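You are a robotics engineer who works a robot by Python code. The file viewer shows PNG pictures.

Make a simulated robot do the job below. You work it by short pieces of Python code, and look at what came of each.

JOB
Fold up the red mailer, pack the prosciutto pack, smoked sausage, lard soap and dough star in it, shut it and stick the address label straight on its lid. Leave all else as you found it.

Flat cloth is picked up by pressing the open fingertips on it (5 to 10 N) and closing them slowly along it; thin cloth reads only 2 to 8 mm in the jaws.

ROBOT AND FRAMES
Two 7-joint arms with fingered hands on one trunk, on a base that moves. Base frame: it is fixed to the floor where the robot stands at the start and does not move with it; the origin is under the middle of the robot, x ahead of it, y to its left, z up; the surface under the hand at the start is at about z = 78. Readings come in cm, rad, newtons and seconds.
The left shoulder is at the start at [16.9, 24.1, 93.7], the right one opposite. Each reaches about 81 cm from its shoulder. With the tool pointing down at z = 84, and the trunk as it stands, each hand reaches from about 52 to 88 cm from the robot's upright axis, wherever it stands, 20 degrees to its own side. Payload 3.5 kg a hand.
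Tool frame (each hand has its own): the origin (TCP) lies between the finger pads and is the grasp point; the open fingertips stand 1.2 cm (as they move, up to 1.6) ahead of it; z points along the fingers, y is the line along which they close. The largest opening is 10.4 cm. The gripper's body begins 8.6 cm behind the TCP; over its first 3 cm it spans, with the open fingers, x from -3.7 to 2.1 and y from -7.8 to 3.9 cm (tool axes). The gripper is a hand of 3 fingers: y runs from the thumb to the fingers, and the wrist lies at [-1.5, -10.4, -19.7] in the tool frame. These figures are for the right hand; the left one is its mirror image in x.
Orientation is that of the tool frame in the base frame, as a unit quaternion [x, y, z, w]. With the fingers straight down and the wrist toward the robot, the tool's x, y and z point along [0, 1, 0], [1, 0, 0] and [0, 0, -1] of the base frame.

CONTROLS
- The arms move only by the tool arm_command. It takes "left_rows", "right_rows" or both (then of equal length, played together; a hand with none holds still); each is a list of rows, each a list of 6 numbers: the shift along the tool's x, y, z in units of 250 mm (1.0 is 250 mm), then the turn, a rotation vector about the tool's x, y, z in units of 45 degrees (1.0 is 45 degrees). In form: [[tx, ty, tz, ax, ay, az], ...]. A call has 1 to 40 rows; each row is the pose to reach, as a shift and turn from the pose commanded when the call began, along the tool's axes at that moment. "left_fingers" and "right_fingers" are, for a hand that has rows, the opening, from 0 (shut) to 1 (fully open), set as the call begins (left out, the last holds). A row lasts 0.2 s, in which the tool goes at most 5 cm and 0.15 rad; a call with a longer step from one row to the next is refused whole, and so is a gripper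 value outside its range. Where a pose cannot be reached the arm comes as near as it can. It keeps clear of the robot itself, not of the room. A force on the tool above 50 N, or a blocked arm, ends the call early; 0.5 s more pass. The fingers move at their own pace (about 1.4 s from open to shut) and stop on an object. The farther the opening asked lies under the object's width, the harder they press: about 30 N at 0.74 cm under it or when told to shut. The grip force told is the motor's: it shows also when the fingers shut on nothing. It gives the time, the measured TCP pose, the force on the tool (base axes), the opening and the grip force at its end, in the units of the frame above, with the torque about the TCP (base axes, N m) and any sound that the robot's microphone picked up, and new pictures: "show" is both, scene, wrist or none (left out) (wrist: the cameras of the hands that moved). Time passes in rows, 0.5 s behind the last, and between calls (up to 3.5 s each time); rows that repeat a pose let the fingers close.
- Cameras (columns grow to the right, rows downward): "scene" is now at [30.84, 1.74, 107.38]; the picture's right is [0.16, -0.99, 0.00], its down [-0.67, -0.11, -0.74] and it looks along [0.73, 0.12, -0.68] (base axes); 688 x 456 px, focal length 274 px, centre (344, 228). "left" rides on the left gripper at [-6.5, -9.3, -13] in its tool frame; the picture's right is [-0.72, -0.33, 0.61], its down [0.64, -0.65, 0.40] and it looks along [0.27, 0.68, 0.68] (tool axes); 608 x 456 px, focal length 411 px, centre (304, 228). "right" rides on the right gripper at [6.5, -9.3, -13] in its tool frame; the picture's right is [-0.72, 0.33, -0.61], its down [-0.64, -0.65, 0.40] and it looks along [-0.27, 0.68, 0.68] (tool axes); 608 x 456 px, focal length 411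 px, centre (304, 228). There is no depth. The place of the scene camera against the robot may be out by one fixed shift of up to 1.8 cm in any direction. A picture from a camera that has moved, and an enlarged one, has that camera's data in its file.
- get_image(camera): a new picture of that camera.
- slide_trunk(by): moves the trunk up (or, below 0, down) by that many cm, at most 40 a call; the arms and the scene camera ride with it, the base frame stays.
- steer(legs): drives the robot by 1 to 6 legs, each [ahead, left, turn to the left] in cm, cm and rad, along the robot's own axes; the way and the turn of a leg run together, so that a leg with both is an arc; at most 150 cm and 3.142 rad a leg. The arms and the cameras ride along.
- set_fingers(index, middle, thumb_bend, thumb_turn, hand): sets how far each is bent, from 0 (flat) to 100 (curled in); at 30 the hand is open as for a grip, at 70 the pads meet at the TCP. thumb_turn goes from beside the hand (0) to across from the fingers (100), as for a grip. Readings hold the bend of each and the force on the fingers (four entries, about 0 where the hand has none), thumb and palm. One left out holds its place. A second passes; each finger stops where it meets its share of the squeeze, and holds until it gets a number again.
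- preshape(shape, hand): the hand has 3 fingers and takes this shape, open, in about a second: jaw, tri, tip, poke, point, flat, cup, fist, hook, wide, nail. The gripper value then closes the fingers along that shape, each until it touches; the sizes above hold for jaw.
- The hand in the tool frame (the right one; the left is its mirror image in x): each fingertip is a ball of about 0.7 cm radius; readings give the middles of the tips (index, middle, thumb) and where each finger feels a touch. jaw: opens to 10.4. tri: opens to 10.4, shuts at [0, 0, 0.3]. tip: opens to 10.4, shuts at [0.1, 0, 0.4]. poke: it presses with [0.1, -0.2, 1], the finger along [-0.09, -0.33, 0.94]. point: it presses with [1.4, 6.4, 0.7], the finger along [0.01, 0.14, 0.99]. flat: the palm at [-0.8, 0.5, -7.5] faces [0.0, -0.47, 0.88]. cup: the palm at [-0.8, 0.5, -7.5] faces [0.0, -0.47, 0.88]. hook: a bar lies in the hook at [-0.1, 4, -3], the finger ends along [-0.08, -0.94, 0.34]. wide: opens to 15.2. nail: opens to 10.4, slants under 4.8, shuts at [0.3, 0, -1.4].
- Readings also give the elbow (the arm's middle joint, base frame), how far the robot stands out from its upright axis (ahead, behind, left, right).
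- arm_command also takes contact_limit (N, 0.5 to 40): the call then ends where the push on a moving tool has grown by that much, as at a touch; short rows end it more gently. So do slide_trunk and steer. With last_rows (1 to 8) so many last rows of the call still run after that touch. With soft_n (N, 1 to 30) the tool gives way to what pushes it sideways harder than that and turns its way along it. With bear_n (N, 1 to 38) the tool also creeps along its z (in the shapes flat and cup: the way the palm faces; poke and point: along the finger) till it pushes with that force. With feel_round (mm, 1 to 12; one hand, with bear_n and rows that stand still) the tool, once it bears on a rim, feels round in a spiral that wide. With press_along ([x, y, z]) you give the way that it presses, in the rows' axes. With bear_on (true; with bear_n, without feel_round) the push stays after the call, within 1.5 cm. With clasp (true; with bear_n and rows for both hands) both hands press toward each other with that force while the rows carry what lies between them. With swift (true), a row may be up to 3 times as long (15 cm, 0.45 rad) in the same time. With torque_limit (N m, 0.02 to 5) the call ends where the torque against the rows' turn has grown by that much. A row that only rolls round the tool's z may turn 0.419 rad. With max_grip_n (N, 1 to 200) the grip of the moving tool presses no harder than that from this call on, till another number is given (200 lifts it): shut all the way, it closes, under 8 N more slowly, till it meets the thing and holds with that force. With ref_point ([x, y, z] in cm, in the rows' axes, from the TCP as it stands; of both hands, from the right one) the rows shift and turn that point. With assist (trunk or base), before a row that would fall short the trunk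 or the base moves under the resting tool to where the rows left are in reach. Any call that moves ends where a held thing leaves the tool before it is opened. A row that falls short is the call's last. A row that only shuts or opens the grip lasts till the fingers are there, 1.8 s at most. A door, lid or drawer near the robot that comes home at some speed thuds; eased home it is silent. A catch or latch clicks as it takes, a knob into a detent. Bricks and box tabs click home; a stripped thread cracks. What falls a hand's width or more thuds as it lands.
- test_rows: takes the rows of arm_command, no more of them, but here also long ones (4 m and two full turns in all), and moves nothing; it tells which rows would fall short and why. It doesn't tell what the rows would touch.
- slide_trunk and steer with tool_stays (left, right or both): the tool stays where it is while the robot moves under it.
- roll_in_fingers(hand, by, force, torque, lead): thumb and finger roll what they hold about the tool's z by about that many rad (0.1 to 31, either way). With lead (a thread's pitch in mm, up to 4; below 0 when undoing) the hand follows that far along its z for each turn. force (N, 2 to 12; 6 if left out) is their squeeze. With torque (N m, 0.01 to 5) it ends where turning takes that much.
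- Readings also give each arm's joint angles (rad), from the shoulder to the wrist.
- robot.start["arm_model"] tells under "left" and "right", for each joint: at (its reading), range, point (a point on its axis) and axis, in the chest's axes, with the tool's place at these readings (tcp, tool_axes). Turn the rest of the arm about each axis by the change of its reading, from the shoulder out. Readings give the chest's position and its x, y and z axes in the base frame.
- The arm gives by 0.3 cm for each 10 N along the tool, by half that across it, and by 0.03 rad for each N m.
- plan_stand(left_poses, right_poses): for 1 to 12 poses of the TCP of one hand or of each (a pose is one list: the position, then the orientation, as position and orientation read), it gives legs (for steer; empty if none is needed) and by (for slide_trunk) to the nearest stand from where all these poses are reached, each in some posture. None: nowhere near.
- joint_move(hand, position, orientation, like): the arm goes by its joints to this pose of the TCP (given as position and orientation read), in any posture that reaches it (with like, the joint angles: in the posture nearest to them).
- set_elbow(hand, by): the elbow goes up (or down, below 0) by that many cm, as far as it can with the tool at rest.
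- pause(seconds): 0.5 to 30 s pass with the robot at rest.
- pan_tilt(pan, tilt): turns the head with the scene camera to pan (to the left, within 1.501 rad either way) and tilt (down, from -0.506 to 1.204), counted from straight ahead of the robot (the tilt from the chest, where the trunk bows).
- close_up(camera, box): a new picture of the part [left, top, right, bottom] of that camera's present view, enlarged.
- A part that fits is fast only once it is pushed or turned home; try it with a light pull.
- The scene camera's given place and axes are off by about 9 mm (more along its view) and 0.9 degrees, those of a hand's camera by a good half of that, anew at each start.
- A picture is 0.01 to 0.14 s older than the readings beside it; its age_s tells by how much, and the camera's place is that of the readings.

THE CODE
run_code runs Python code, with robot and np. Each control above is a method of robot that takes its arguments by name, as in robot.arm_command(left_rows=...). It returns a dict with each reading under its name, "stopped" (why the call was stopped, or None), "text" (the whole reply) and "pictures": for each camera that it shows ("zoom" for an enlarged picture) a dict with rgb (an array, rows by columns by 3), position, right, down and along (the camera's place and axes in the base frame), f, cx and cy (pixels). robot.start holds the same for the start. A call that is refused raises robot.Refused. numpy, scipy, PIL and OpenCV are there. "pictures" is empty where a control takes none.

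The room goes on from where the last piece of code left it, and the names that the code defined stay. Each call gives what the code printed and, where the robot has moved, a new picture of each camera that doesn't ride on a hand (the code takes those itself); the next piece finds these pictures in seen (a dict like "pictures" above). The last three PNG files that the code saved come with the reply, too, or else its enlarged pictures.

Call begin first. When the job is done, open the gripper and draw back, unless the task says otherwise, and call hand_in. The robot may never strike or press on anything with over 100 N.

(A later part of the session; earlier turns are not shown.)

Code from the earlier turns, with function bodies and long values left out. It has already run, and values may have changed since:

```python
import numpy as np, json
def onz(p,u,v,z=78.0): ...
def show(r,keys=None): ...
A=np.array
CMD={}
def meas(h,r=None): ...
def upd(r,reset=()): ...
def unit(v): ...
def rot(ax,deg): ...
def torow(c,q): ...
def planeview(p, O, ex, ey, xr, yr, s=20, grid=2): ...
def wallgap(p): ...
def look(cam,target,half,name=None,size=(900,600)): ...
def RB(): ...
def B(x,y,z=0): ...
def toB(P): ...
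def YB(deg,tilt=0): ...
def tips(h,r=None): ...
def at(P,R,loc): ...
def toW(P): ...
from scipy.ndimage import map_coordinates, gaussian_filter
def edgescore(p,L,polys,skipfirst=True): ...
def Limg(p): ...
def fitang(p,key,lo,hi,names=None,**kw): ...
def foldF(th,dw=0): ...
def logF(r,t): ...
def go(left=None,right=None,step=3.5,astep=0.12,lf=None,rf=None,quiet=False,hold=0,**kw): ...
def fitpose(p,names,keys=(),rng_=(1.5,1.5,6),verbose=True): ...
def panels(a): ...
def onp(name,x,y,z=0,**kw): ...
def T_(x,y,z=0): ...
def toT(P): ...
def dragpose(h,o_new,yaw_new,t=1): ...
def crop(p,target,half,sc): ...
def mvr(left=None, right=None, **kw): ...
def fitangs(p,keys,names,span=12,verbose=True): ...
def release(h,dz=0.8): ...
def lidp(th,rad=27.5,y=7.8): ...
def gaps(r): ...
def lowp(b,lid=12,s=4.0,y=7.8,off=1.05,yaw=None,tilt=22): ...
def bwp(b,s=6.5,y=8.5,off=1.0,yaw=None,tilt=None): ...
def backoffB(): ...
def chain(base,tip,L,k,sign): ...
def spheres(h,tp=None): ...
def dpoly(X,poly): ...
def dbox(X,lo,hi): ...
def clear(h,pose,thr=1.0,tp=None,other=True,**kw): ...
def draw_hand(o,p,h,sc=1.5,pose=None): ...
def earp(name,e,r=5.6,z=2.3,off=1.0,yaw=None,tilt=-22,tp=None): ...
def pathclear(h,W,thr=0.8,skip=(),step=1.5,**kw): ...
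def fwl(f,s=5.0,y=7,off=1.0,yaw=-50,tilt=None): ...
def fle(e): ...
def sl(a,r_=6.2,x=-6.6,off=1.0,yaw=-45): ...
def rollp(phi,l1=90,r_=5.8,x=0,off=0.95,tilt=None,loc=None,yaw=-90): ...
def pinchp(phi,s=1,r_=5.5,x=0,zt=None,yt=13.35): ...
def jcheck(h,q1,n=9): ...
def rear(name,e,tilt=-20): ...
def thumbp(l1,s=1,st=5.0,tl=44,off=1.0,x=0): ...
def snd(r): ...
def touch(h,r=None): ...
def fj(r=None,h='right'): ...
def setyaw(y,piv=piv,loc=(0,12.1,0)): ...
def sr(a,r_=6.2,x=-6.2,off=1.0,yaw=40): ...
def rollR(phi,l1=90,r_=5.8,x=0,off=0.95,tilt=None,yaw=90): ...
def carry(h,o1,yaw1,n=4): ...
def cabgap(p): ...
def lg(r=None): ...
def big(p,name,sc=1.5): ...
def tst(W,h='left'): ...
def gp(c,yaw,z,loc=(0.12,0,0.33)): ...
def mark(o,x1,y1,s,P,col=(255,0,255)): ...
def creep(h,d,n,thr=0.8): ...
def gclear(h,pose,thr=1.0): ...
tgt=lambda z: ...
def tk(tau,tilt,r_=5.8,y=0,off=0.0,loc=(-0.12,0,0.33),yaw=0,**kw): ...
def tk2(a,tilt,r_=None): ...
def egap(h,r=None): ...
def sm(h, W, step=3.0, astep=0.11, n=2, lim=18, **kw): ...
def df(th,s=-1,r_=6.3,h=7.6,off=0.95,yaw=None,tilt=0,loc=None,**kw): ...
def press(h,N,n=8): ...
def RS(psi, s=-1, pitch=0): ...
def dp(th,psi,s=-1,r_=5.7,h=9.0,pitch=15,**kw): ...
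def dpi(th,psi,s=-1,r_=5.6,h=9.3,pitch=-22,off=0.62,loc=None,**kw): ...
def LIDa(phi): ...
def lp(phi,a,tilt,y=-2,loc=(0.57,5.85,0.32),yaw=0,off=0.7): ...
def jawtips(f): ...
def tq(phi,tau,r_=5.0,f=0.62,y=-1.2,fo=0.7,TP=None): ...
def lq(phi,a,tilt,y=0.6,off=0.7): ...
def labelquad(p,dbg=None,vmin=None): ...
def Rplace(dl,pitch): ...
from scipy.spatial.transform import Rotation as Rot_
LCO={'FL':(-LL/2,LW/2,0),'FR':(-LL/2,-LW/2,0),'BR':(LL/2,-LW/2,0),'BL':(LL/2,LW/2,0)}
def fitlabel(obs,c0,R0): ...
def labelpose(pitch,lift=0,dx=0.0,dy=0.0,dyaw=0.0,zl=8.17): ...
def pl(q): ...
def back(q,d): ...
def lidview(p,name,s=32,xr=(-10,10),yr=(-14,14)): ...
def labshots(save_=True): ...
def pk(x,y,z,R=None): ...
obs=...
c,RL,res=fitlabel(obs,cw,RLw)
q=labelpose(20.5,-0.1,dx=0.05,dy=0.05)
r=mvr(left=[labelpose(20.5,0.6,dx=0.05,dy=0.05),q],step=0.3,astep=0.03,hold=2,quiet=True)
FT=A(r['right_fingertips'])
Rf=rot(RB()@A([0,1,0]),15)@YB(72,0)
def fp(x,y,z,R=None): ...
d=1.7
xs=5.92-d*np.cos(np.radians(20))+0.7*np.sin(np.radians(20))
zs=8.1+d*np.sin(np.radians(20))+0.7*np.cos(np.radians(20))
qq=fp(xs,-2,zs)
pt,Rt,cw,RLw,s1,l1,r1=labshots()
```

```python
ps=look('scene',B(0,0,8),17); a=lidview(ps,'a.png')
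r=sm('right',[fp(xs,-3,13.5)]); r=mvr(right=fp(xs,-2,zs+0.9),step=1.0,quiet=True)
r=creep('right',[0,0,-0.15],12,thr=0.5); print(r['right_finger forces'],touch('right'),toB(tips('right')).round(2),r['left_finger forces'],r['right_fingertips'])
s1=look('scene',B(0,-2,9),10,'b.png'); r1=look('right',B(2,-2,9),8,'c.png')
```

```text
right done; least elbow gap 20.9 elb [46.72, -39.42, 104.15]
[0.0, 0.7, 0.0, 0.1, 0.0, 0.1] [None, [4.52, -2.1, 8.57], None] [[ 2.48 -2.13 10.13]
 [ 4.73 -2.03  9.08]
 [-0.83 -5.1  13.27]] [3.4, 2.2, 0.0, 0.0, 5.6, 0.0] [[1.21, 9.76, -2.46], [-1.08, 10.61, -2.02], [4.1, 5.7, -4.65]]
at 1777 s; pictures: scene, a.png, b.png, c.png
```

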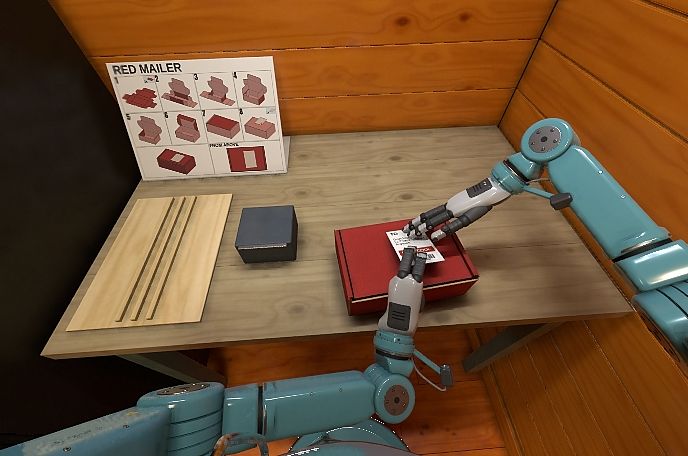

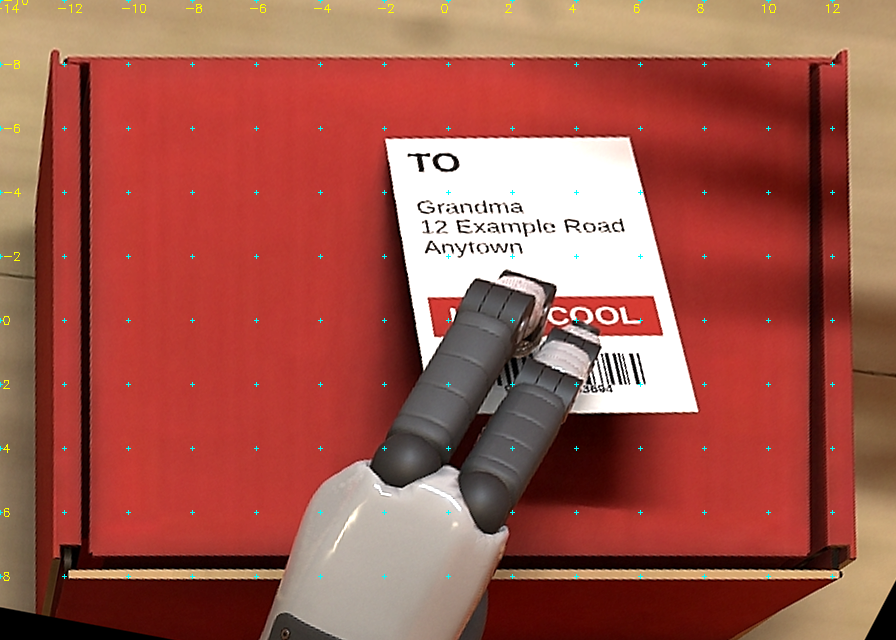

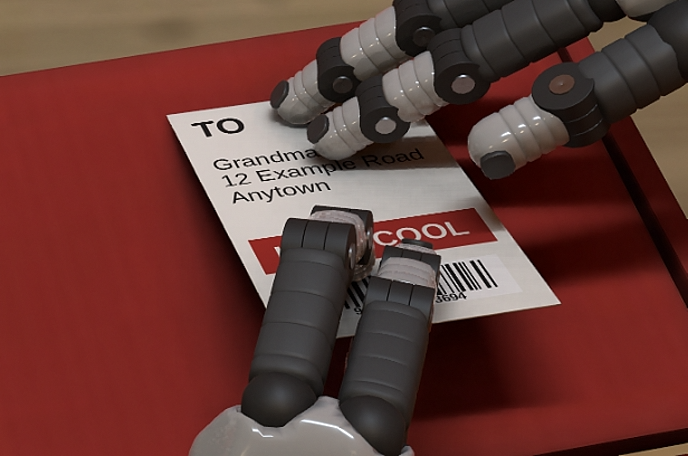

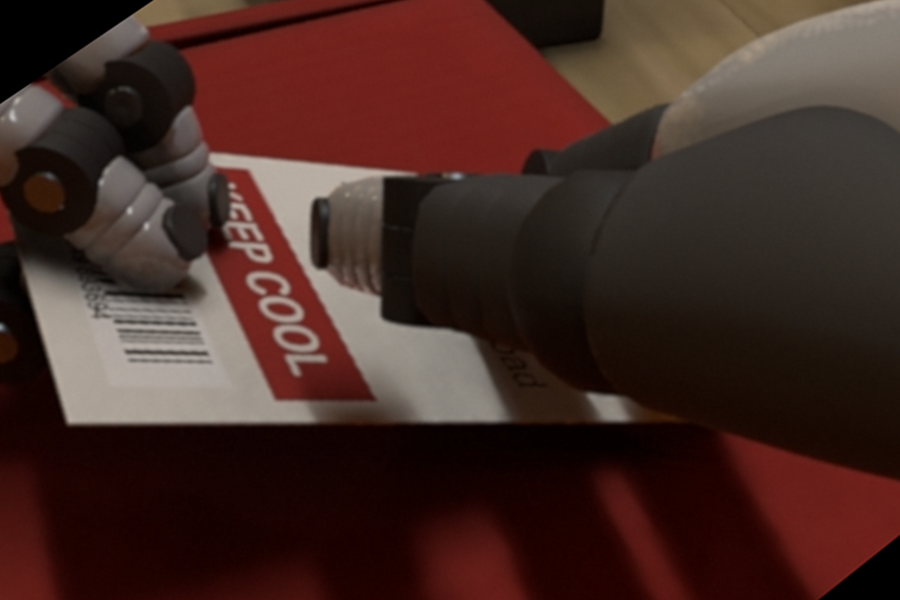

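```python
dn=(meas('right')[1].T@A([0,0,-1.])).round(3).tolist()
try:
    r=robot.arm_command(right_rows=[[0]*6]*5,bear_n=3,bear_on=True,press_along=dn); upd(r,['right']); show(r)
except robot.Refused as e:
    print('refused',e); raise
print(toB(tips('right')).round(2).tolist(),touch('right'))
r=robot.set_fingers(index=56,middle=56,hand='left'); upd(r); print(r['left_finger forces'],r['right_finger forces'],toB(tips('right'))[1].round(2))
p0,R0=CMD['left']
for dx,dz in [(0.5,0.05),(1.0,0.1)]:
    r=mvr(left=(p0+RB()@A([-dx,0,dz]),R0),step=0.25,quiet=True); print(dx,r['left_finger forces'],r['right_finger forces'],toB(tips('right'))[1].round(2),snd(r))
ps=look('scene',B(0,0,8),17); a=lidview(ps,'a.png'); r1=look('right',B(0,-2,9),8,'b.png')
```

```text
L p=[ 61.52 -11.87  89.49] F=[ 0.8  0.2 -0.6] w=0.07 ff=[3.4 2.3 0.  0.1 5.9 0.1] elb=[34.28 19.57 92.9 ]
R p=[ 67.23 -21.06  86.33] F=[0.  0.3 2.2] w=0.0 ff=[0.  2.3 0.  0.  0.  0. ] elb=[ 46.04 -37.78 102.57]
right joints allow a turn about the tool's z of: [2.094, -1.047]
stops so far: 3
[[2.38, -2.15, 9.97], [4.74, -1.96, 8.86], [-0.94, -5.13, 13.1]] [None, [4.44, -2.11, 8.37], None]
[0.0, 0.0, 0.1, 0.0, 0.3, 0.0] [0.0, 2.9, 0.0, 0.0, 0.0, 0.1] [ 4.68 -2.06  8.96]
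0.5 [0.1, 0.0, 0.1, 0.0, 0.3, 0.0] [0.0, 2.4, 0.0, 0.0, 0.0, 0.0] [ 4.71 -2.08  8.93] []
1.0 [0.1, 0.1, 0.1, 0.0, 0.2, 0.0] [0.0, 2.4, 0.0, 0.1, 0.0, 0.0] [ 4.71 -2.06  8.94] []
at 1782 s; pictures: scene, a.png, b.png
```

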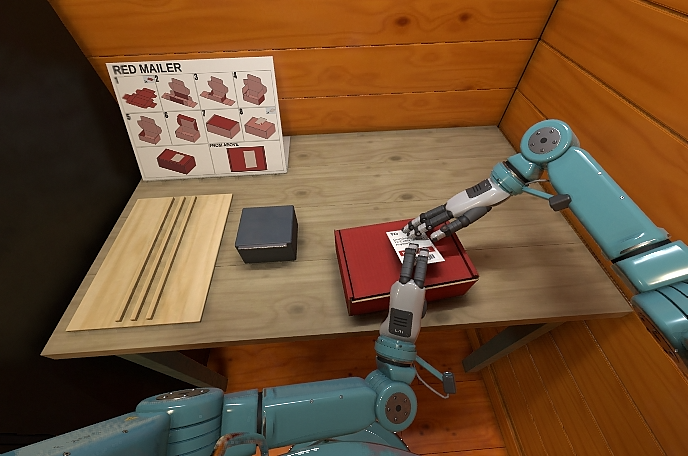

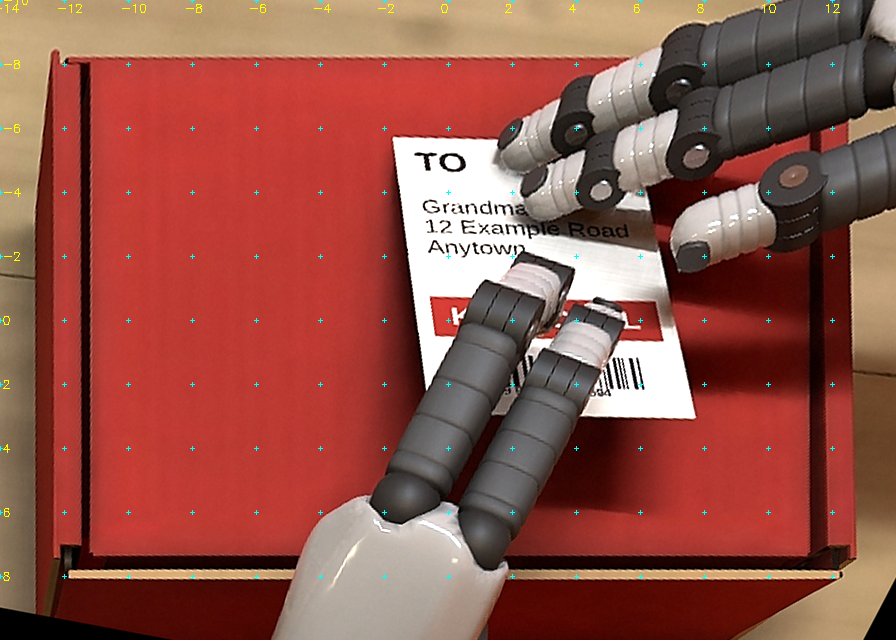

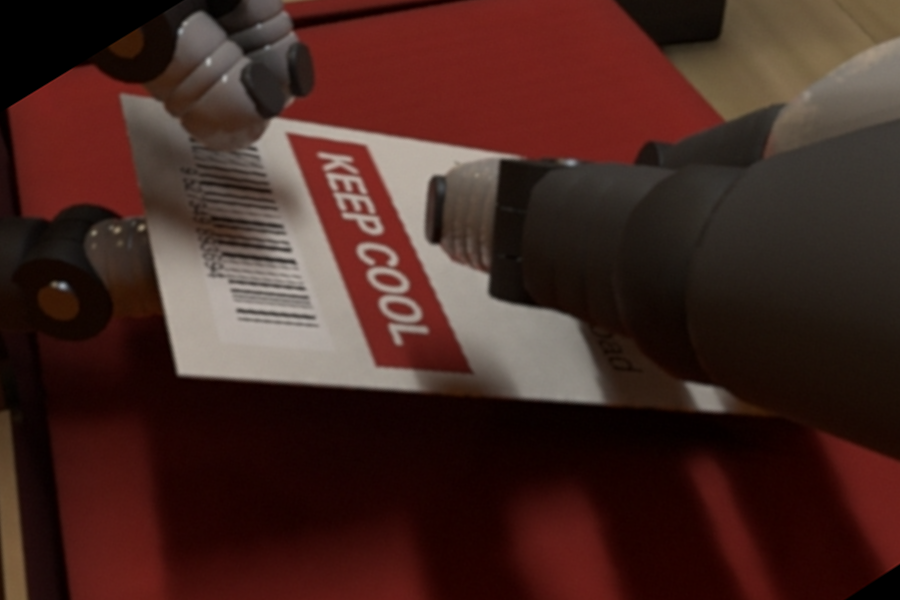

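```python
s1=look('scene',B(0,-2,10),8.5,'a.png'); r1=look('right',B(-2,-2,10),6,'b.png'); l1=look('left',B(-4,-2,11.5),6,'c.png')
```

```text
at 1782 s; pictures: a.png, b.png, c.png
```

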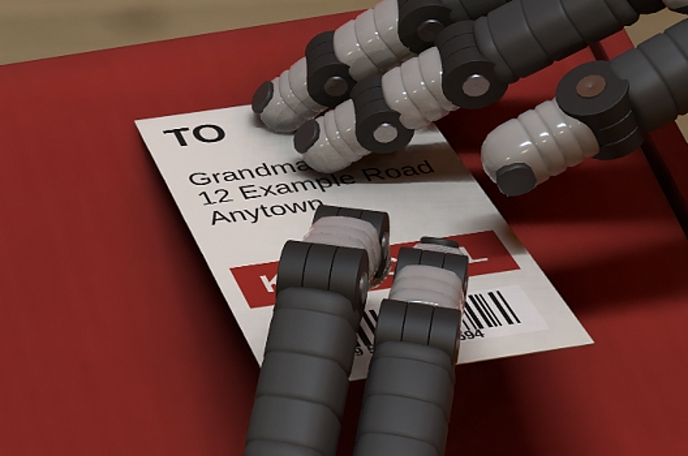

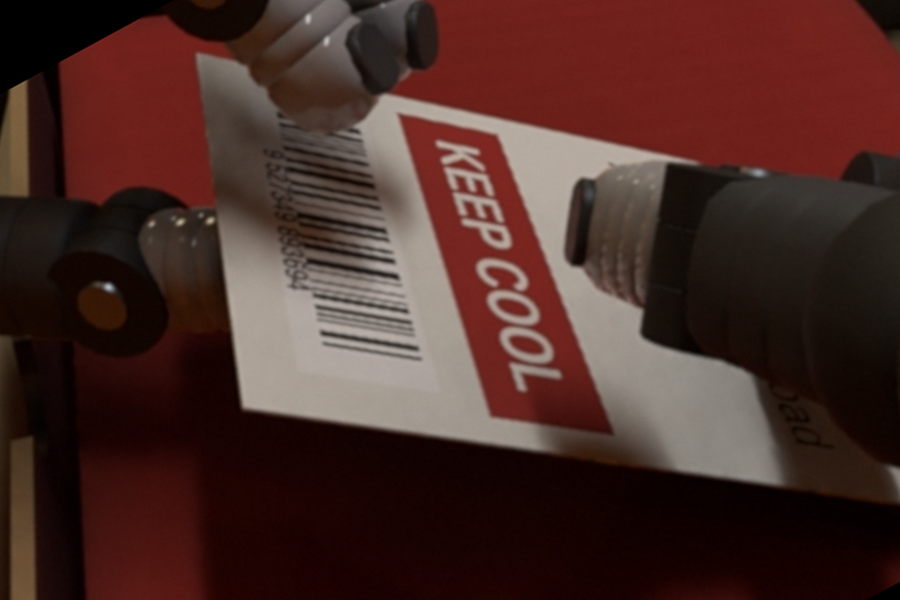

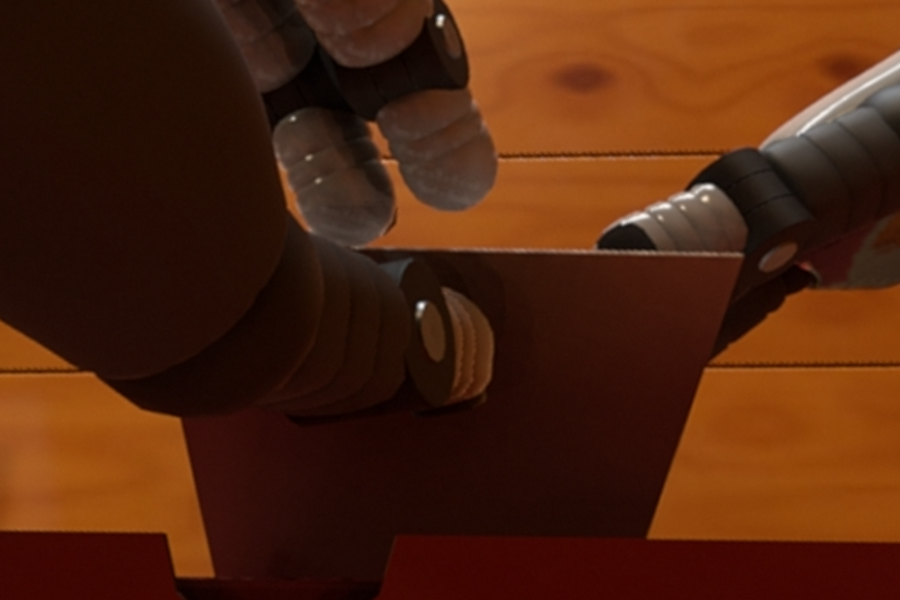

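```python
obs=[(s1,'FR',(594,343)),(s1,'BL',(134,120)),(l1,'FR',(743,255)),(r1,'FL',(195,52)),(r1,'FR',(242,409))]
c,RL,res=fitlabel(obs,c,RL); print(toB(c).round(2),Rot_.from_matrix(RB().T@RL).as_euler('ZYX',degrees=True).round(1),res)
print({k:toB(c+RL@A(v)).round(2).tolist() for k,v in LCO.items()})
a=toB(onz(s1,134,120,78.3+8.15)); b=toB(onz(s1,251,104,78.3+8.15)); print(a,b,'far edge yaw',np.degrees(np.arctan2(b[0]-a[0],a[1]-b[1])))
zf=toB(c+RL@A(LCO['FR']))[2]; a=toB(onz(s1,350,380,78.3+zf)); b=toB(onz(s1,594,343,78.3+zf)); print(a,b,'front edge yaw',np.degrees(np.arctan2(b[0]-a[0],a[1]-b[1])))
a=toB(onz(s1,0,65,78.3+8.2)); b=toB(onz(s1,345,13,78.3+8.2)); print(a,b,'lid back edge yaw',np.degrees(np.arctan2(b[0]-a[0],a[1]-b[1])))
print(toB(tips('left')).round(2))
```

```text
[ 0.41 -2.03  9.93] [-1.4 20.1  0.6] [-0.02 -0.02 -0.01 -0.    0.01 -0.01  0.01  0.   -0.03  0.01]
{'FL': [-4.85, 1.91, 11.93], 'FR': [-5.06, -5.71, 11.85], 'BR': [5.67, -5.96, 7.92], 'BL': [5.88, 1.65, 8.0]}
[5.77 1.69 8.15] [ 5.69 -1.57  8.15] far edge yaw -1.4083826332917488
[-4.96  0.08 11.85] [-5.09 -5.72 11.85] front edge yaw -1.2406448114028497
[8.28 4.8  8.2 ] [ 8.24 -5.12  8.2 ] lid back edge yaw -0.2183279438261541
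[[-3.64 -1.94 13.55]
 [-2.93 -0.49 13.26]
 [-4.36 -1.67 10.78]]
at 1782 s; pictures: none, as the robot has not moved
```

```python
r=mvr(left=(p0+RB()@A([-1.0,-0.27,0.1]),R0),step=0.14,hold=1,quiet=True); print(r['left_finger forces'],r['right_finger forces'],toB(tips('left'))[2].round(2))
def quad(p):
    # bright, unsaturated region = label; returns the mask
    im=p['rgb'].astype(float); return ((im[...,1]>0.72*im[...,0])&(im[...,1]>110))
s1=look('scene',B(0,-2,10),8.5,'a.png')
```

```text
[0.0, 0.1, 0.1, 0.0, 0.3, 0.1] [0.1, 3.5, 0.1, 0.1, 0.0, 0.0] [-4.27 -1.98 10.97]
at 1783 s; pictures: scene, a.png
```

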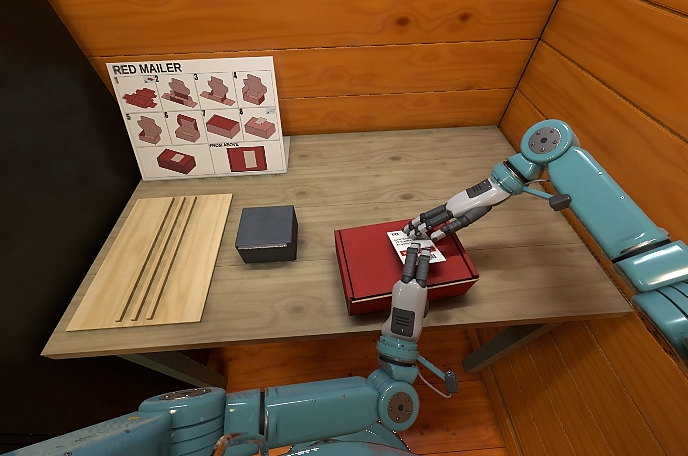

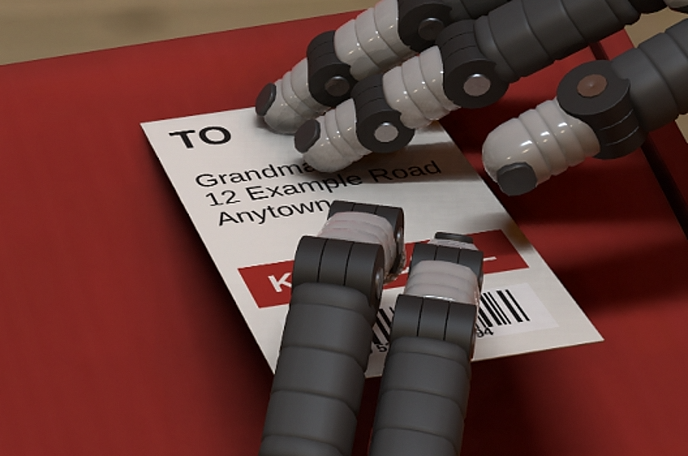

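```python
for dx,dy,dz in [(1.3,-0.42,0.1),(1.7,-0.45,0.05),(2.1,-0.45,0),(2.5,-0.45,0),(2.9,-0.45,0),(3.4,-0.45,0)]:
    r=mvr(left=(p0+RB()@A([-dx,dy,dz]),R0),step=0.15,hold=1,quiet=True); print(dx,r['left_finger forces'][4],r['right_finger forces'][:2],toB(tips('right'))[1].round(2),toB(tips('left'))[2].round(2),snd(r))
ps=look('scene',B(0,0,8),17); a=lidview(ps,'a.png'); r1=look('right',B(-2,-2,9),8,'b.png')
```

```text
1.3 0.2 [0.0, 2.7] [ 4.66 -2.09  8.85] [-4.65 -2.19 10.89] []
1.7 0.3 [0.1, 2.4] [ 4.66 -2.11  8.76] [-5.05 -2.2  10.95] []
2.1 0.2 [0.1, 2.4] [ 4.65 -2.12  8.71] [-5.36 -2.12 10.88] []
2.5 0.2 [0.0, 2.3] [ 4.7  -2.15  8.82] [-5.9  -2.24 10.82] []
2.9 0.2 [0.0, 2.2] [ 4.7  -2.15  8.79] [-6.3  -2.23 10.83] []
3.4 0.0 [0.0, 1.5] [ 4.82 -2.17  8.47] [-6.79 -2.19 10.75] []
at 1790 s; pictures: scene, a.png, b.png
```

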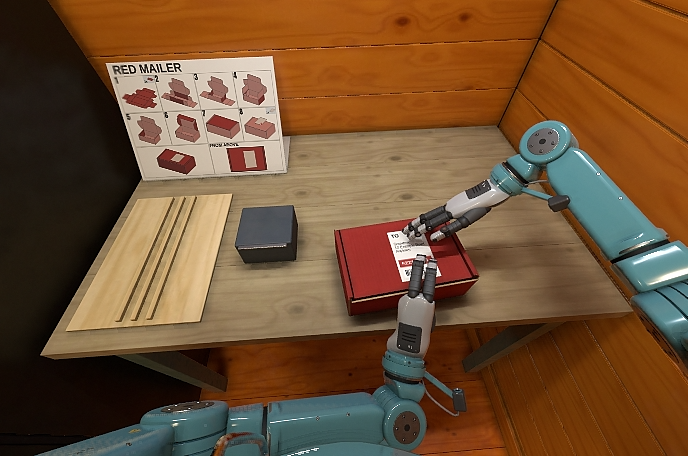

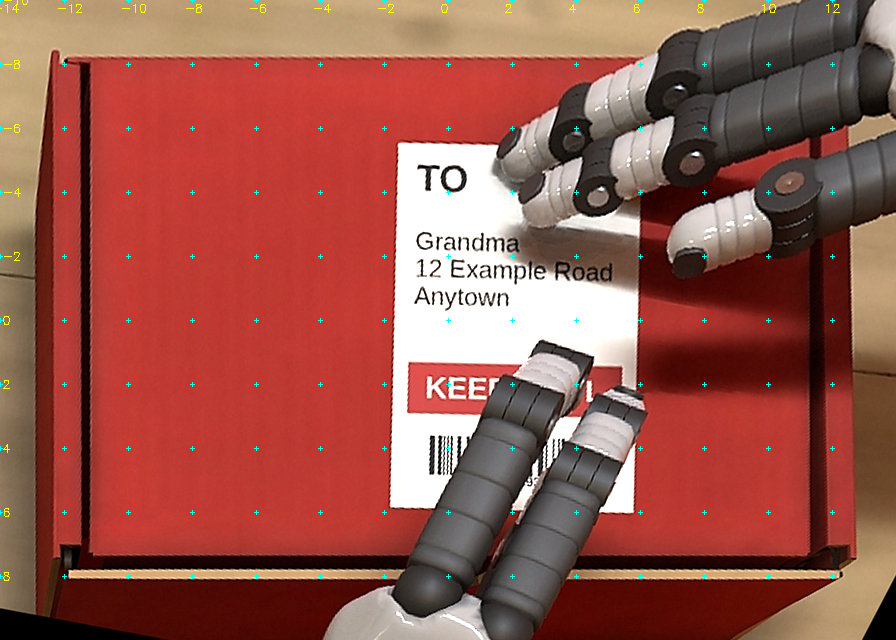

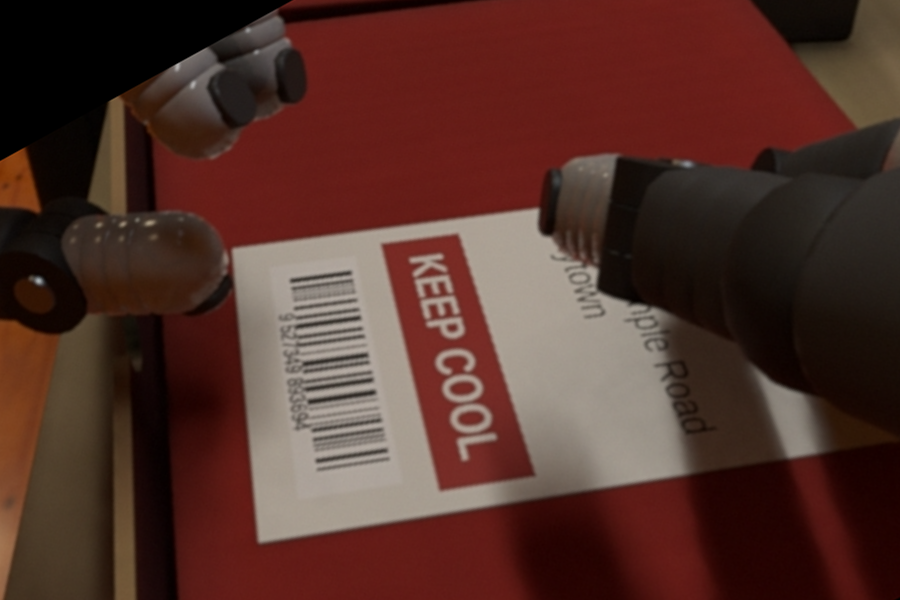

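```python
pL,RLh=CMD['left']
r=mvr(left=[(pL+RB()@A([-1,0.5,2.0]),RLh),(pL+RB()@A([-2,10,7]),RLh)],step=1.5,quiet=True); print(r['right_finger forces'],snd(r))
ps=look('scene',B(0,0,8),17); a=lidview(ps,'a.png')
def edges(ps,s=40):
    o=planeview(ps,B(0,0,8.05),-RB()[:,1],unit(onp('LID',31.4,0,-0.3)-onp('LID',16.1,0,-0.3)),(-14,14),(-10,10),s=s,grid=0).astype(float)
    def line(ch,axis,c0,rng,w=0.5,sign=1):
        im=gaussian_filter(o[...,ch],1.2); pts=[]
        for t in np.arange(rng[0],rng[1],0.1):
            if axis=='v': i=int((t+10)*s); j0=int((c0-w+14)*s); v=im[i,j0:j0+int(2*w*s)]; base=j0/s-14
            else: j=int((t+14)*s); i0=int((c0-w+10)*s); v=im[i0:i0+int(2*w*s),j]; base=i0/s-10
            g=np.maximum(np.diff(v)*sign,0); g=np.where(g>0.5*g.max(),g,0); pts.append((t,base+((g*np.arange(len(g))).sum()/g.sum()+1)/s))
        pts=A(pts); k=np.polyfit(pts[:,0],pts[:,1],1); return round(float(np.polyval(k,np.mean(rng))),2),round(float(np.degrees(np.arctan(k[0]))*(1 if axis=='v' else -1)),2)
    return line
ln=edges(ps)
print('label left',ln(1,'v',-1.7,(-5,5.5)),'front',ln(1,'h',5.9,(-1.4,5.4),sign=-1))
print('lid left',ln(0,'v',-11.2,(-7,7),w=0.25),'lid front',ln(0,'h',7.35,(-10,10),w=0.3,sign=-1),'lid back',ln(1,'h',-8.2,(-10,4),sign=-1))
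```

```text
[0.1, 3.6, 0.0, 0.0, 0.0, 0.1] []
label left (-1.65, -1.25) front (5.94, -1.32)
code295:11: RuntimeWarning: invalid value encountered in scalar divide
  g=np.maximum(np.diff(v)*sign,0); g=np.where(g>0.5*g.max(),g,0); pts.append((t,base+((g*np.arange(len(g))).sum()/g.sum()+1)/s))
lid left (nan, nan) lid front (7.37, 0.05) lid back (-8.21, -0.06)
at 1792 s; pictures: scene, a.png
```

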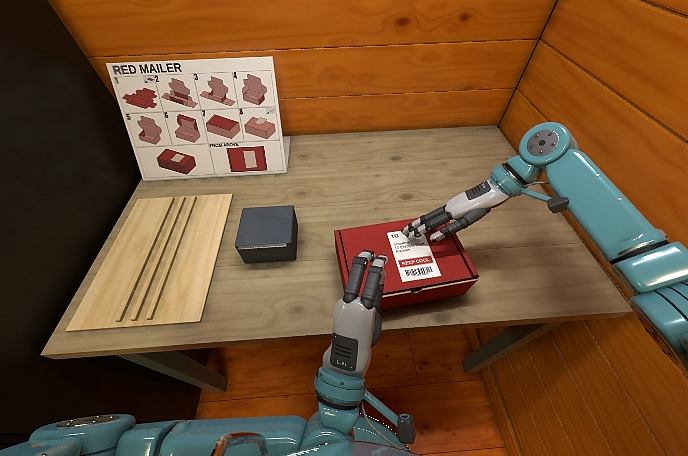

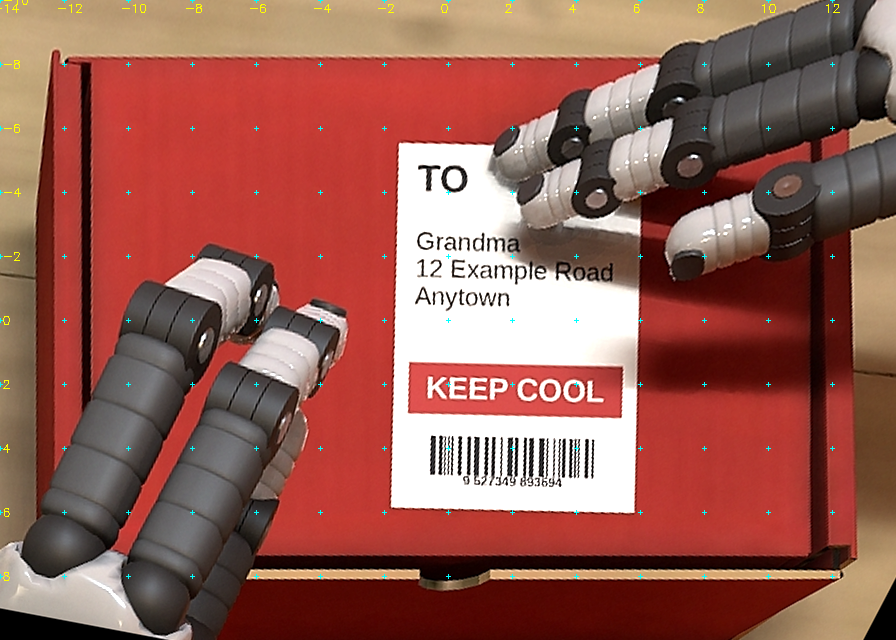

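```python
pR,RRh=meas('right'); CMD['right']=(pR,RRh); tipw=tips('right')[1]; Rz=rot(A([0,0,1.]),1.3)
qn=(tipw+Rz@(pR-tipw)+RB()@A([0.15,0.2,0]),Rz@RRh)
row=torow(CMD['right'],qn); rows=[(A(row)*t).tolist() for t in (0.25,0.5,0.75,1,1,1)]
dn=(RRh.T@A([0,0,-1.])).round(3).tolist()
r=robot.arm_command(right_rows=rows,bear_n=2,bear_on=True,press_along=dn); upd(r,['right']); print(r['right_finger forces'],toB(tips('right'))[1].round(2),snd(r))
ps=look('scene',B(0,0,8),17); a=lidview(ps,'a.png'); ln=edges(ps)
print('label left',ln(1,'v',-1.7,(-5,5.5)),'front',ln(1,'h',5.9,(-1.4,5.4),sign=-1),'lid front',ln(0,'h',7.35,(-2,10),w=0.3,sign=-1),'lid back',ln(1,'h',-8.2,(-10,4),sign=-1))
```

```text
[0.0, 2.3, 0.1, 0.0, 0.1, 0.0] [ 4.72 -1.96  8.67] []
label left (-1.68, -1.26) front (5.94, -1.29) lid front (7.37, -0.04) lid back (-8.21, -0.03)
at 1794 s; pictures: scene, a.png
```

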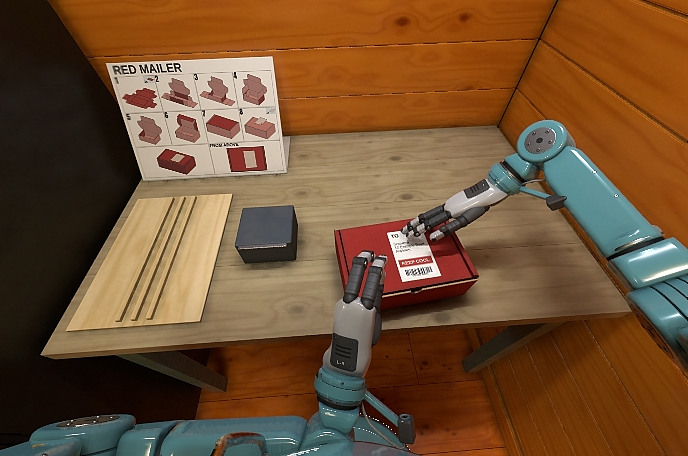

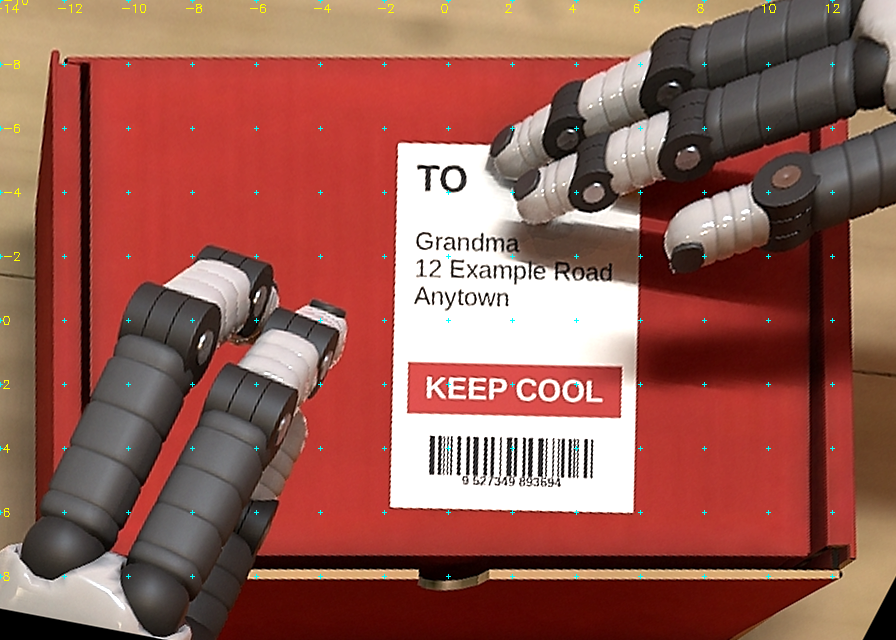

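```python
CMD['right']=meas('right')
r=mvr(right=(CMD['right'][0]+[0,0,2.0],CMD['right'][1]),step=0.7,quiet=True)
r=mvr(left=(A([58,16,99.]),CMD['left'][1]),lf=0.8,max_grip_n=200,step=2.5,quiet=True); print(r['left_elbow'],egap('left'))
FT=A(r['right_fingertips']); R0_=YB(72,0); Rf2=rot(R0_[:,1],0)@R0_
best=min((abs(((rot(R0_[:,1],a)@R0_)@(FT[0]-FT[1]))[2]),a) for a in np.arange(-20,20,0.5)); Rf2=rot(R0_[:,1],best[1])@R0_; FM=(FT[0]+FT[1])/2
def fp2(x,y,h): return at(B(x,y,7.97+0.028*x+0.7+h),Rf2,FM)
q=fp2(-0.2,-2,0); print(best,toB(q[0]+FT@q[1].T).round(2),clear('right',q,2))
def presspt(x,y,N=8):
    r=mvr(right=fp2(x,y,1.0),step=1.5,quiet=True)
    r=mvr(right=fp2(x,y,0.1),step=0.4,quiet=True)
    for k in range(10):
        f=sum(r['right_finger forces'][:2])
        if f>N: break
        r=mvr(right=(CMD['right'][0]+[0,0,-0.2 if f<N-3 else -0.1],CMD['right'][1]),hold=1,quiet=True)
    r=mvr(right=CMD['right'],hold=3,quiet=True)
    print((x,y),r['right_finger forces'][:2],r['right_force'],touch('right')[:2],snd(r))
    r=mvr(right=fp2(x,y,1.0),step=0.7,quiet=True)
presspt(-0.2,-2.1)
ps=look('scene',B(0,0,8),17); a=lidview(ps,'a.png')
```

```text
[28.87, 46.77, 102.97] 11.125844677339316
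(np.float64(0.0025604438533460283), np.float64(-12.0)) [[-1.47 -2.02  8.67]
 [ 1.07 -1.98  8.66]
 [-5.84 -4.87 10.21]] {'LID': 'middle3 0.0', 'T': 'thumb3 1.9'}
(-0.2, -2.1) [3.5, 4.8] [-1.5, -1.4, 7.9] [[-1.38, -2.02, 7.88], [1.11, -1.9, 7.92]] []
at 1806 s; pictures: scene, a.png
```

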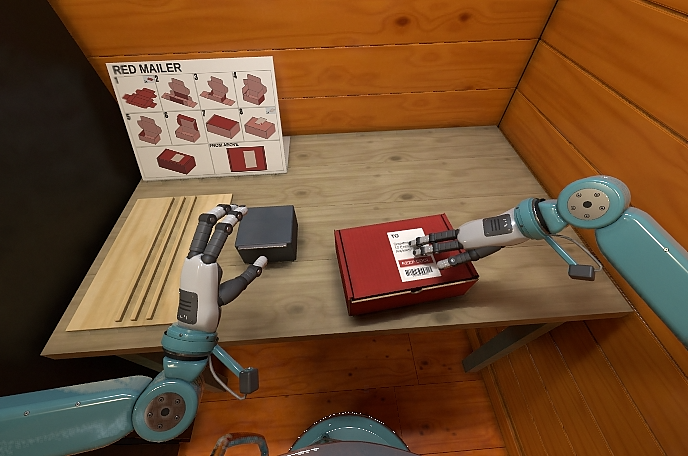

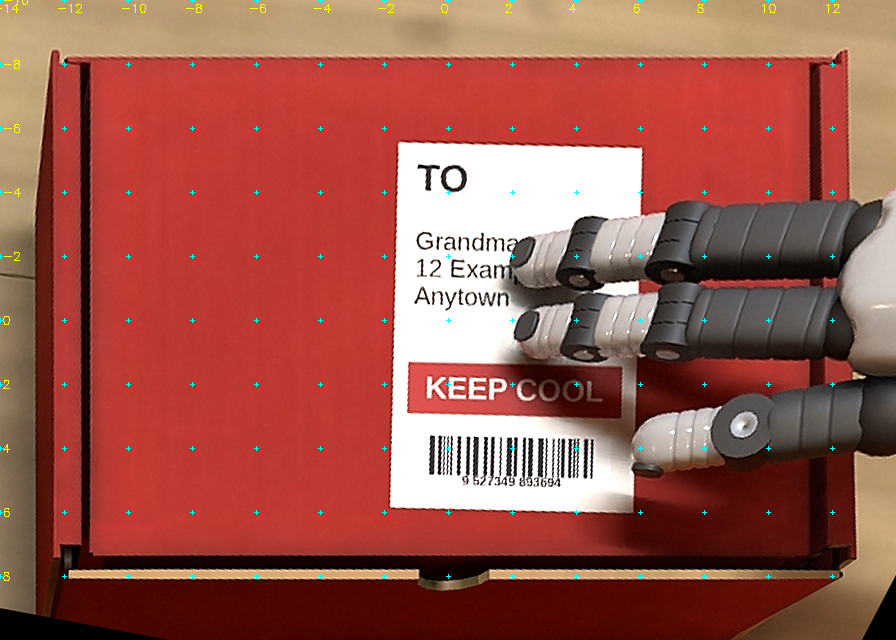

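```python
r=robot.set_elbow(hand='left',by=-8); upd(r); print(r['left_elbow'],egap('left'),egap('right'),r['right_elbow'])
for x,y in [(-0.2,0.7),(3.4,0.6),(3.4,-2.2),(3.3,-5.0),(-0.3,-4.9),(-3.8,-4.8),(-3.8,-2.0),(-3.7,0.8)]:
    if egap('right')<16 or egap('left')<14: print('elbow',egap('right'),egap('left')); break
    presspt(x,y)
print(egap('right'),egap('left'))
ps=look('scene',B(0,0,8),17); a=lidview(ps,'a.png')
```

```text
[12.08, 33.73, 95.63] 22.08611227518241 17.446559553395996 [36.93, -44.11, 100.4]
(-0.2, 0.7) [2.7, 6.0] [0.0, 1.0, 8.7] [[-1.41, 0.39, 7.9], [0.94, 0.67, 7.98]] []
(3.4, 0.6) [3.2, 6.0] [-0.6, -0.5, 8.5] [[2.19, 0.53, 7.85], [4.73, 0.83, 7.94]] []
(3.4, -2.2) [2.7, 5.7] [-1.1, -2.1, 7.9] [[2.17, -2.23, 7.98], [4.83, -1.97, 7.96]] []
(3.3, -5.0) [3.1, 5.0] [-1.1, -0.5, 8.1] [[2.2, -5.09, 8.04], [4.54, -4.83, 8.08]] []
(-0.3, -4.9) [1.5, 6.7] [-0.7, -1.0, 8.8] [[-1.49, -4.95, 7.93], [1.09, -4.78, 7.87]] []
(-3.8, -4.8) [2.5, 6.6] [-0.1, -0.4, 8.7] [[-4.8, -4.79, 7.82], [-2.4, -4.63, 7.92]] []
elbow 15.104308524084948 21.88350971689536
15.104308524084948 21.88350971689536
at 1861 s; pictures: scene, a.png
```

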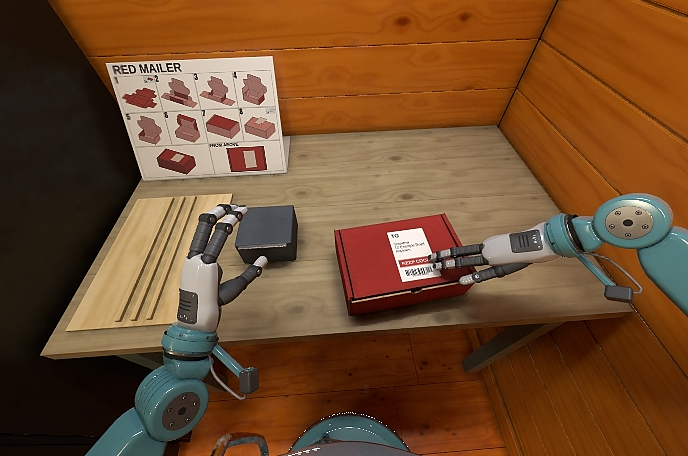

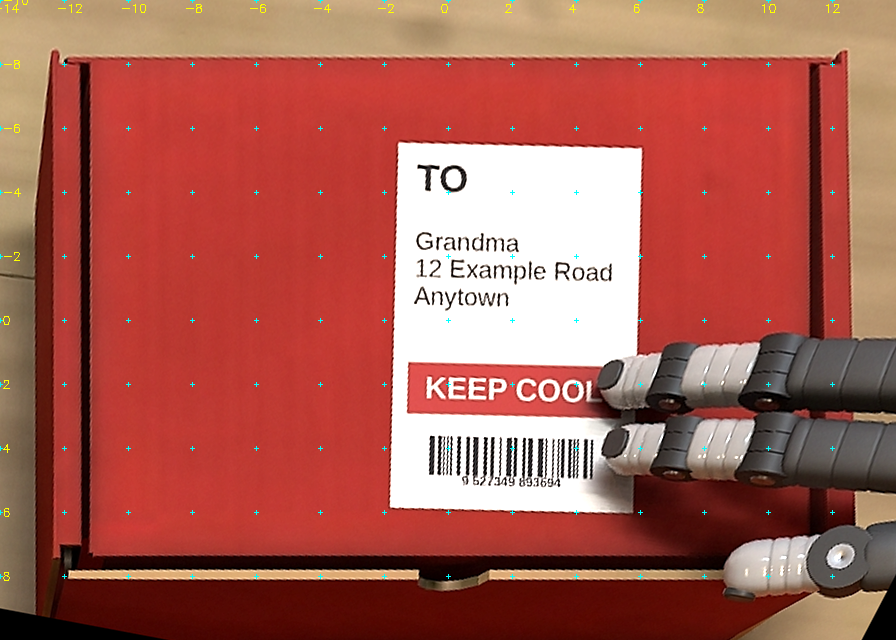

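```python
for x,y in [(-3.8,-2.0),(-3.7,0.8)]: presspt(x,y)
print(egap('right'))
# light rub, front end of the label, towards the right
r=mvr(right=fp2(-3.7,0.6,0.15),step=0.4,quiet=True)
dn=(meas('right')[1].T@A([0,0,-1.])).round(3).tolist()
r=robot.arm_command(right_rows=[[0]*6]*5,bear_n=2.5,press_along=dn); upd(r,['right']); print(r['right_finger forces'])
row=A(torow(CMD['right'],(CMD['right'][0]+RB()@A([0,-1.5,0]),CMD['right'][1])))
r=robot.arm_command(right_rows=[(row*t).tolist() for t in np.linspace(0.1,1,10)],bear_n=2.5,press_along=dn); upd(r,['right']); print(r['right_finger forces'],r['right_force'],toB(tips('right')).round(2))
r=mvr(right=(CMD['right'][0]+[0,0,3],CMD['right'][1]),step=0.8,quiet=True)
ps=look('scene',B(0,0,8),17); a=lidview(ps,'a.png'); ln=edges(ps)
print('label left',ln(1,'v',-1.7,(-5,5.5)),'far',ln(1,'h',-5.5,(-1.2,5.4)),'lid front',ln(0,'h',7.35,(-10,0),w=0.3,sign=-1),'lid back',ln(1,'h',-8.2,(-10,10),sign=-1))
```

```text
(-3.8, -2.0) [0.1, 6.9] [-0.6, -2.3, 6.7] [None, [-2.42, -1.87, 7.88]] []
(-3.7, 0.8) [2.2, 5.5] [-0.1, -1.2, 7.4] [[-4.92, 0.68, 7.54], [-2.32, 0.84, 7.67]] []
17.12477897104714
[0.3, 1.6, 0.0, 0.0, 0.0, 0.0]
[0.3, 2.6, 0.0, 0.0, 0.0, 0.1] [0.0, 1.4, 3.6] [[-4.85 -1.05  8.44]
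 [-2.4  -0.76  8.41]
 [-9.25 -3.71  9.93]]
label left (-1.68, -1.34) far (-5.45, -1.37) lid front (7.36, -0.0) lid back (-8.21, -0.04)
at 1884 s; pictures: scene, a.png
```

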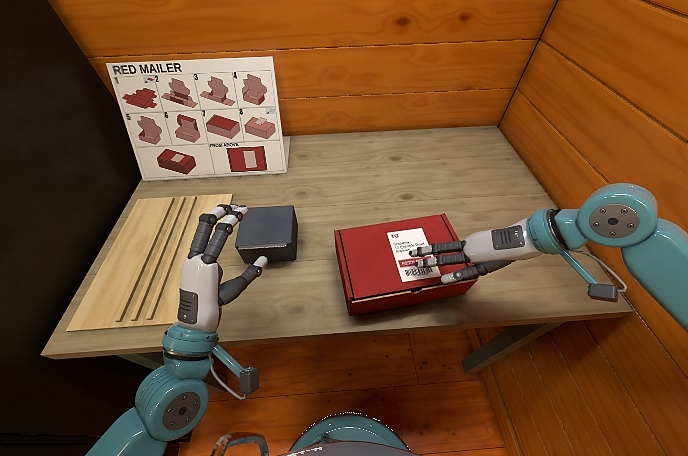

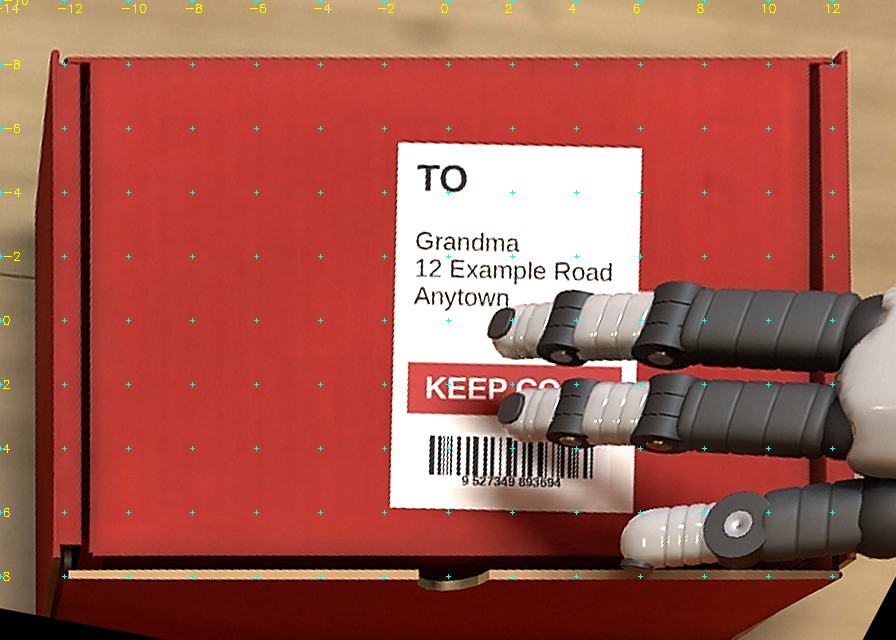

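```python
r=mvr(right=(CMD['right'][0]+[0,0,2],CMD['right'][1]),quiet=True)
r=robot.set_elbow(hand='right',by=-6); upd(r); print(r['right_elbow'],egap('right'))
r=robot.slide_trunk(by=8,tool_stays='both'); upd(r,['left','right']); print(r['stopped'],r['chest position'],egap('right'),egap('left'),r['left_joint angles'],r['right_joint angles'])
Rr3=YB(12,0); FT=A(r['right_fingertips'])
def rp(x,h,y=-11.95): return at(B(x,y,8.2+0.7+h),Rr3,FT[1])
W=[at(B(0,-5,13.5),YB(40,0),FT[1]),rp(3.8,3)]
tst(W,'right'); tst(W+[rp(3.8,0),rp(-3.8,0)],'right'); print(toB(rp(3.8,0)[0]+FT@Rr3.T).round(2),clear('right',rp(3.8,0),2))
```

```text
[34.3, -39.62, 96.01] 22.234345521246784
None [21.26, -1.13, 129.38] 24.27556878017202 22.075593510001866 [-0.304, 0.426, -0.456, 1.843, 0.621, 0.74, -0.182] [0.187, 0.478, -0.129, 1.864, 1.03, -1.461, -1.204]
True  q [-0.    0.2   0.07  2.04  0.44 -1.37 -0.34] elb [ 26. -31. 100.] cab 88 90
True  q [-0.29  0.21  0.15  2.17  0.5  -1.23 -0.41] elb [ 17. -32. 101.] cab 88 91
[[  2.4  -10.     9.49]
 [  3.8  -11.95   8.9 ]
 [ -2.01  -7.88  11.64]] {'LID': 'middle3 0.4', 'BR': 'middle3 0.4', 'R1': 'middle3 0.1', 'R3': 'middle3 0.0', 'DR': 'middle3 0.5'}
at 1887 s; pictures: scene
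```

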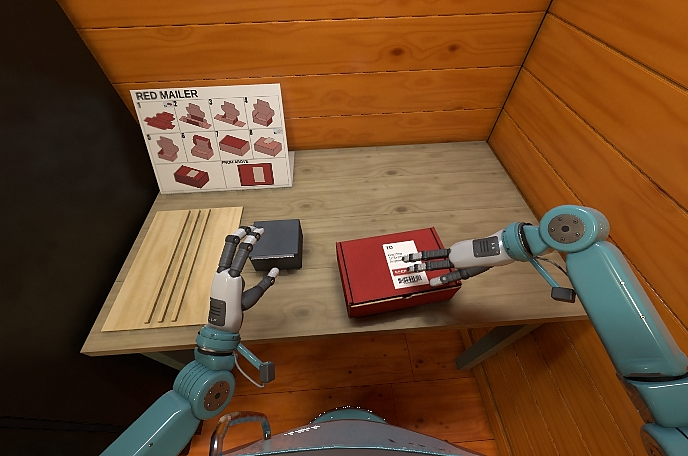

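```python
r=sm('right',W)
def ridge(h,pf,x,N=18):
    r=mvr(**{h:pf(x,1.0)},step=1.5,quiet=True); r=mvr(**{h:pf(x,0.3)},step=0.4,quiet=True); log=[]
    for k in range(14):
        r=mvr(**{h:(CMD[h][0]+[0,0,-0.15],CMD[h][1])},hold=1,quiet=True)
        f=r[h+'_finger forces']; t=touch(h)
        if f[1]>0.3 or f[0]>0.3: log.append((f[0],f[1],t[1] if len(t)>1 else None,snd(r)))
        Fb=RB().T@A(r[h+'_force'])
        if f[0]+f[1]>N or abs(Fb[1])>5: break
    for l in log: print('  ',l)
    print(h,x,Fb.round(1),toB(tips(h))[1].round(2))
    r=mvr(**{h:pf(x,1.0)},step=0.5,quiet=True)
ridge('right',rp,3.8)
look('scene',B(2,-10,8),10,'a.png')
```

```text
right done; least elbow gap 24.8 elb [25.59, -31.76, 100.16]
OFF (kept) right 0.85 cm 0.044 rad
   (0.1, 1.0, [3.87, -12.08, 8.12], [])
   (0.1, 1.5, [3.86, -11.93, 8.19], [])
   (0.1, 2.3, [3.9, -11.99, 7.96], [])
   (0.0, 3.7, [3.83, -11.94, 8.05], [])
   (0.0, 4.8, [3.84, -11.9, 8.16], [])
   (0.0, 5.8, [3.98, -11.85, 8.08], [])
   (0.0, 7.0, [3.86, -11.85, 8.05], [])
   (0.0, 7.7, [4.1, -11.73, 8.09], [])
   (0.0, 9.3, [4.15, -11.82, 8.09], [])
   (0.0, 11.8, [4.16, -11.98, 8.0], [])
right 3.8 [-0.5 -0.2 11.2] [  4.16 -11.92   8.48]
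at 1904 s; pictures: scene, a.png
```

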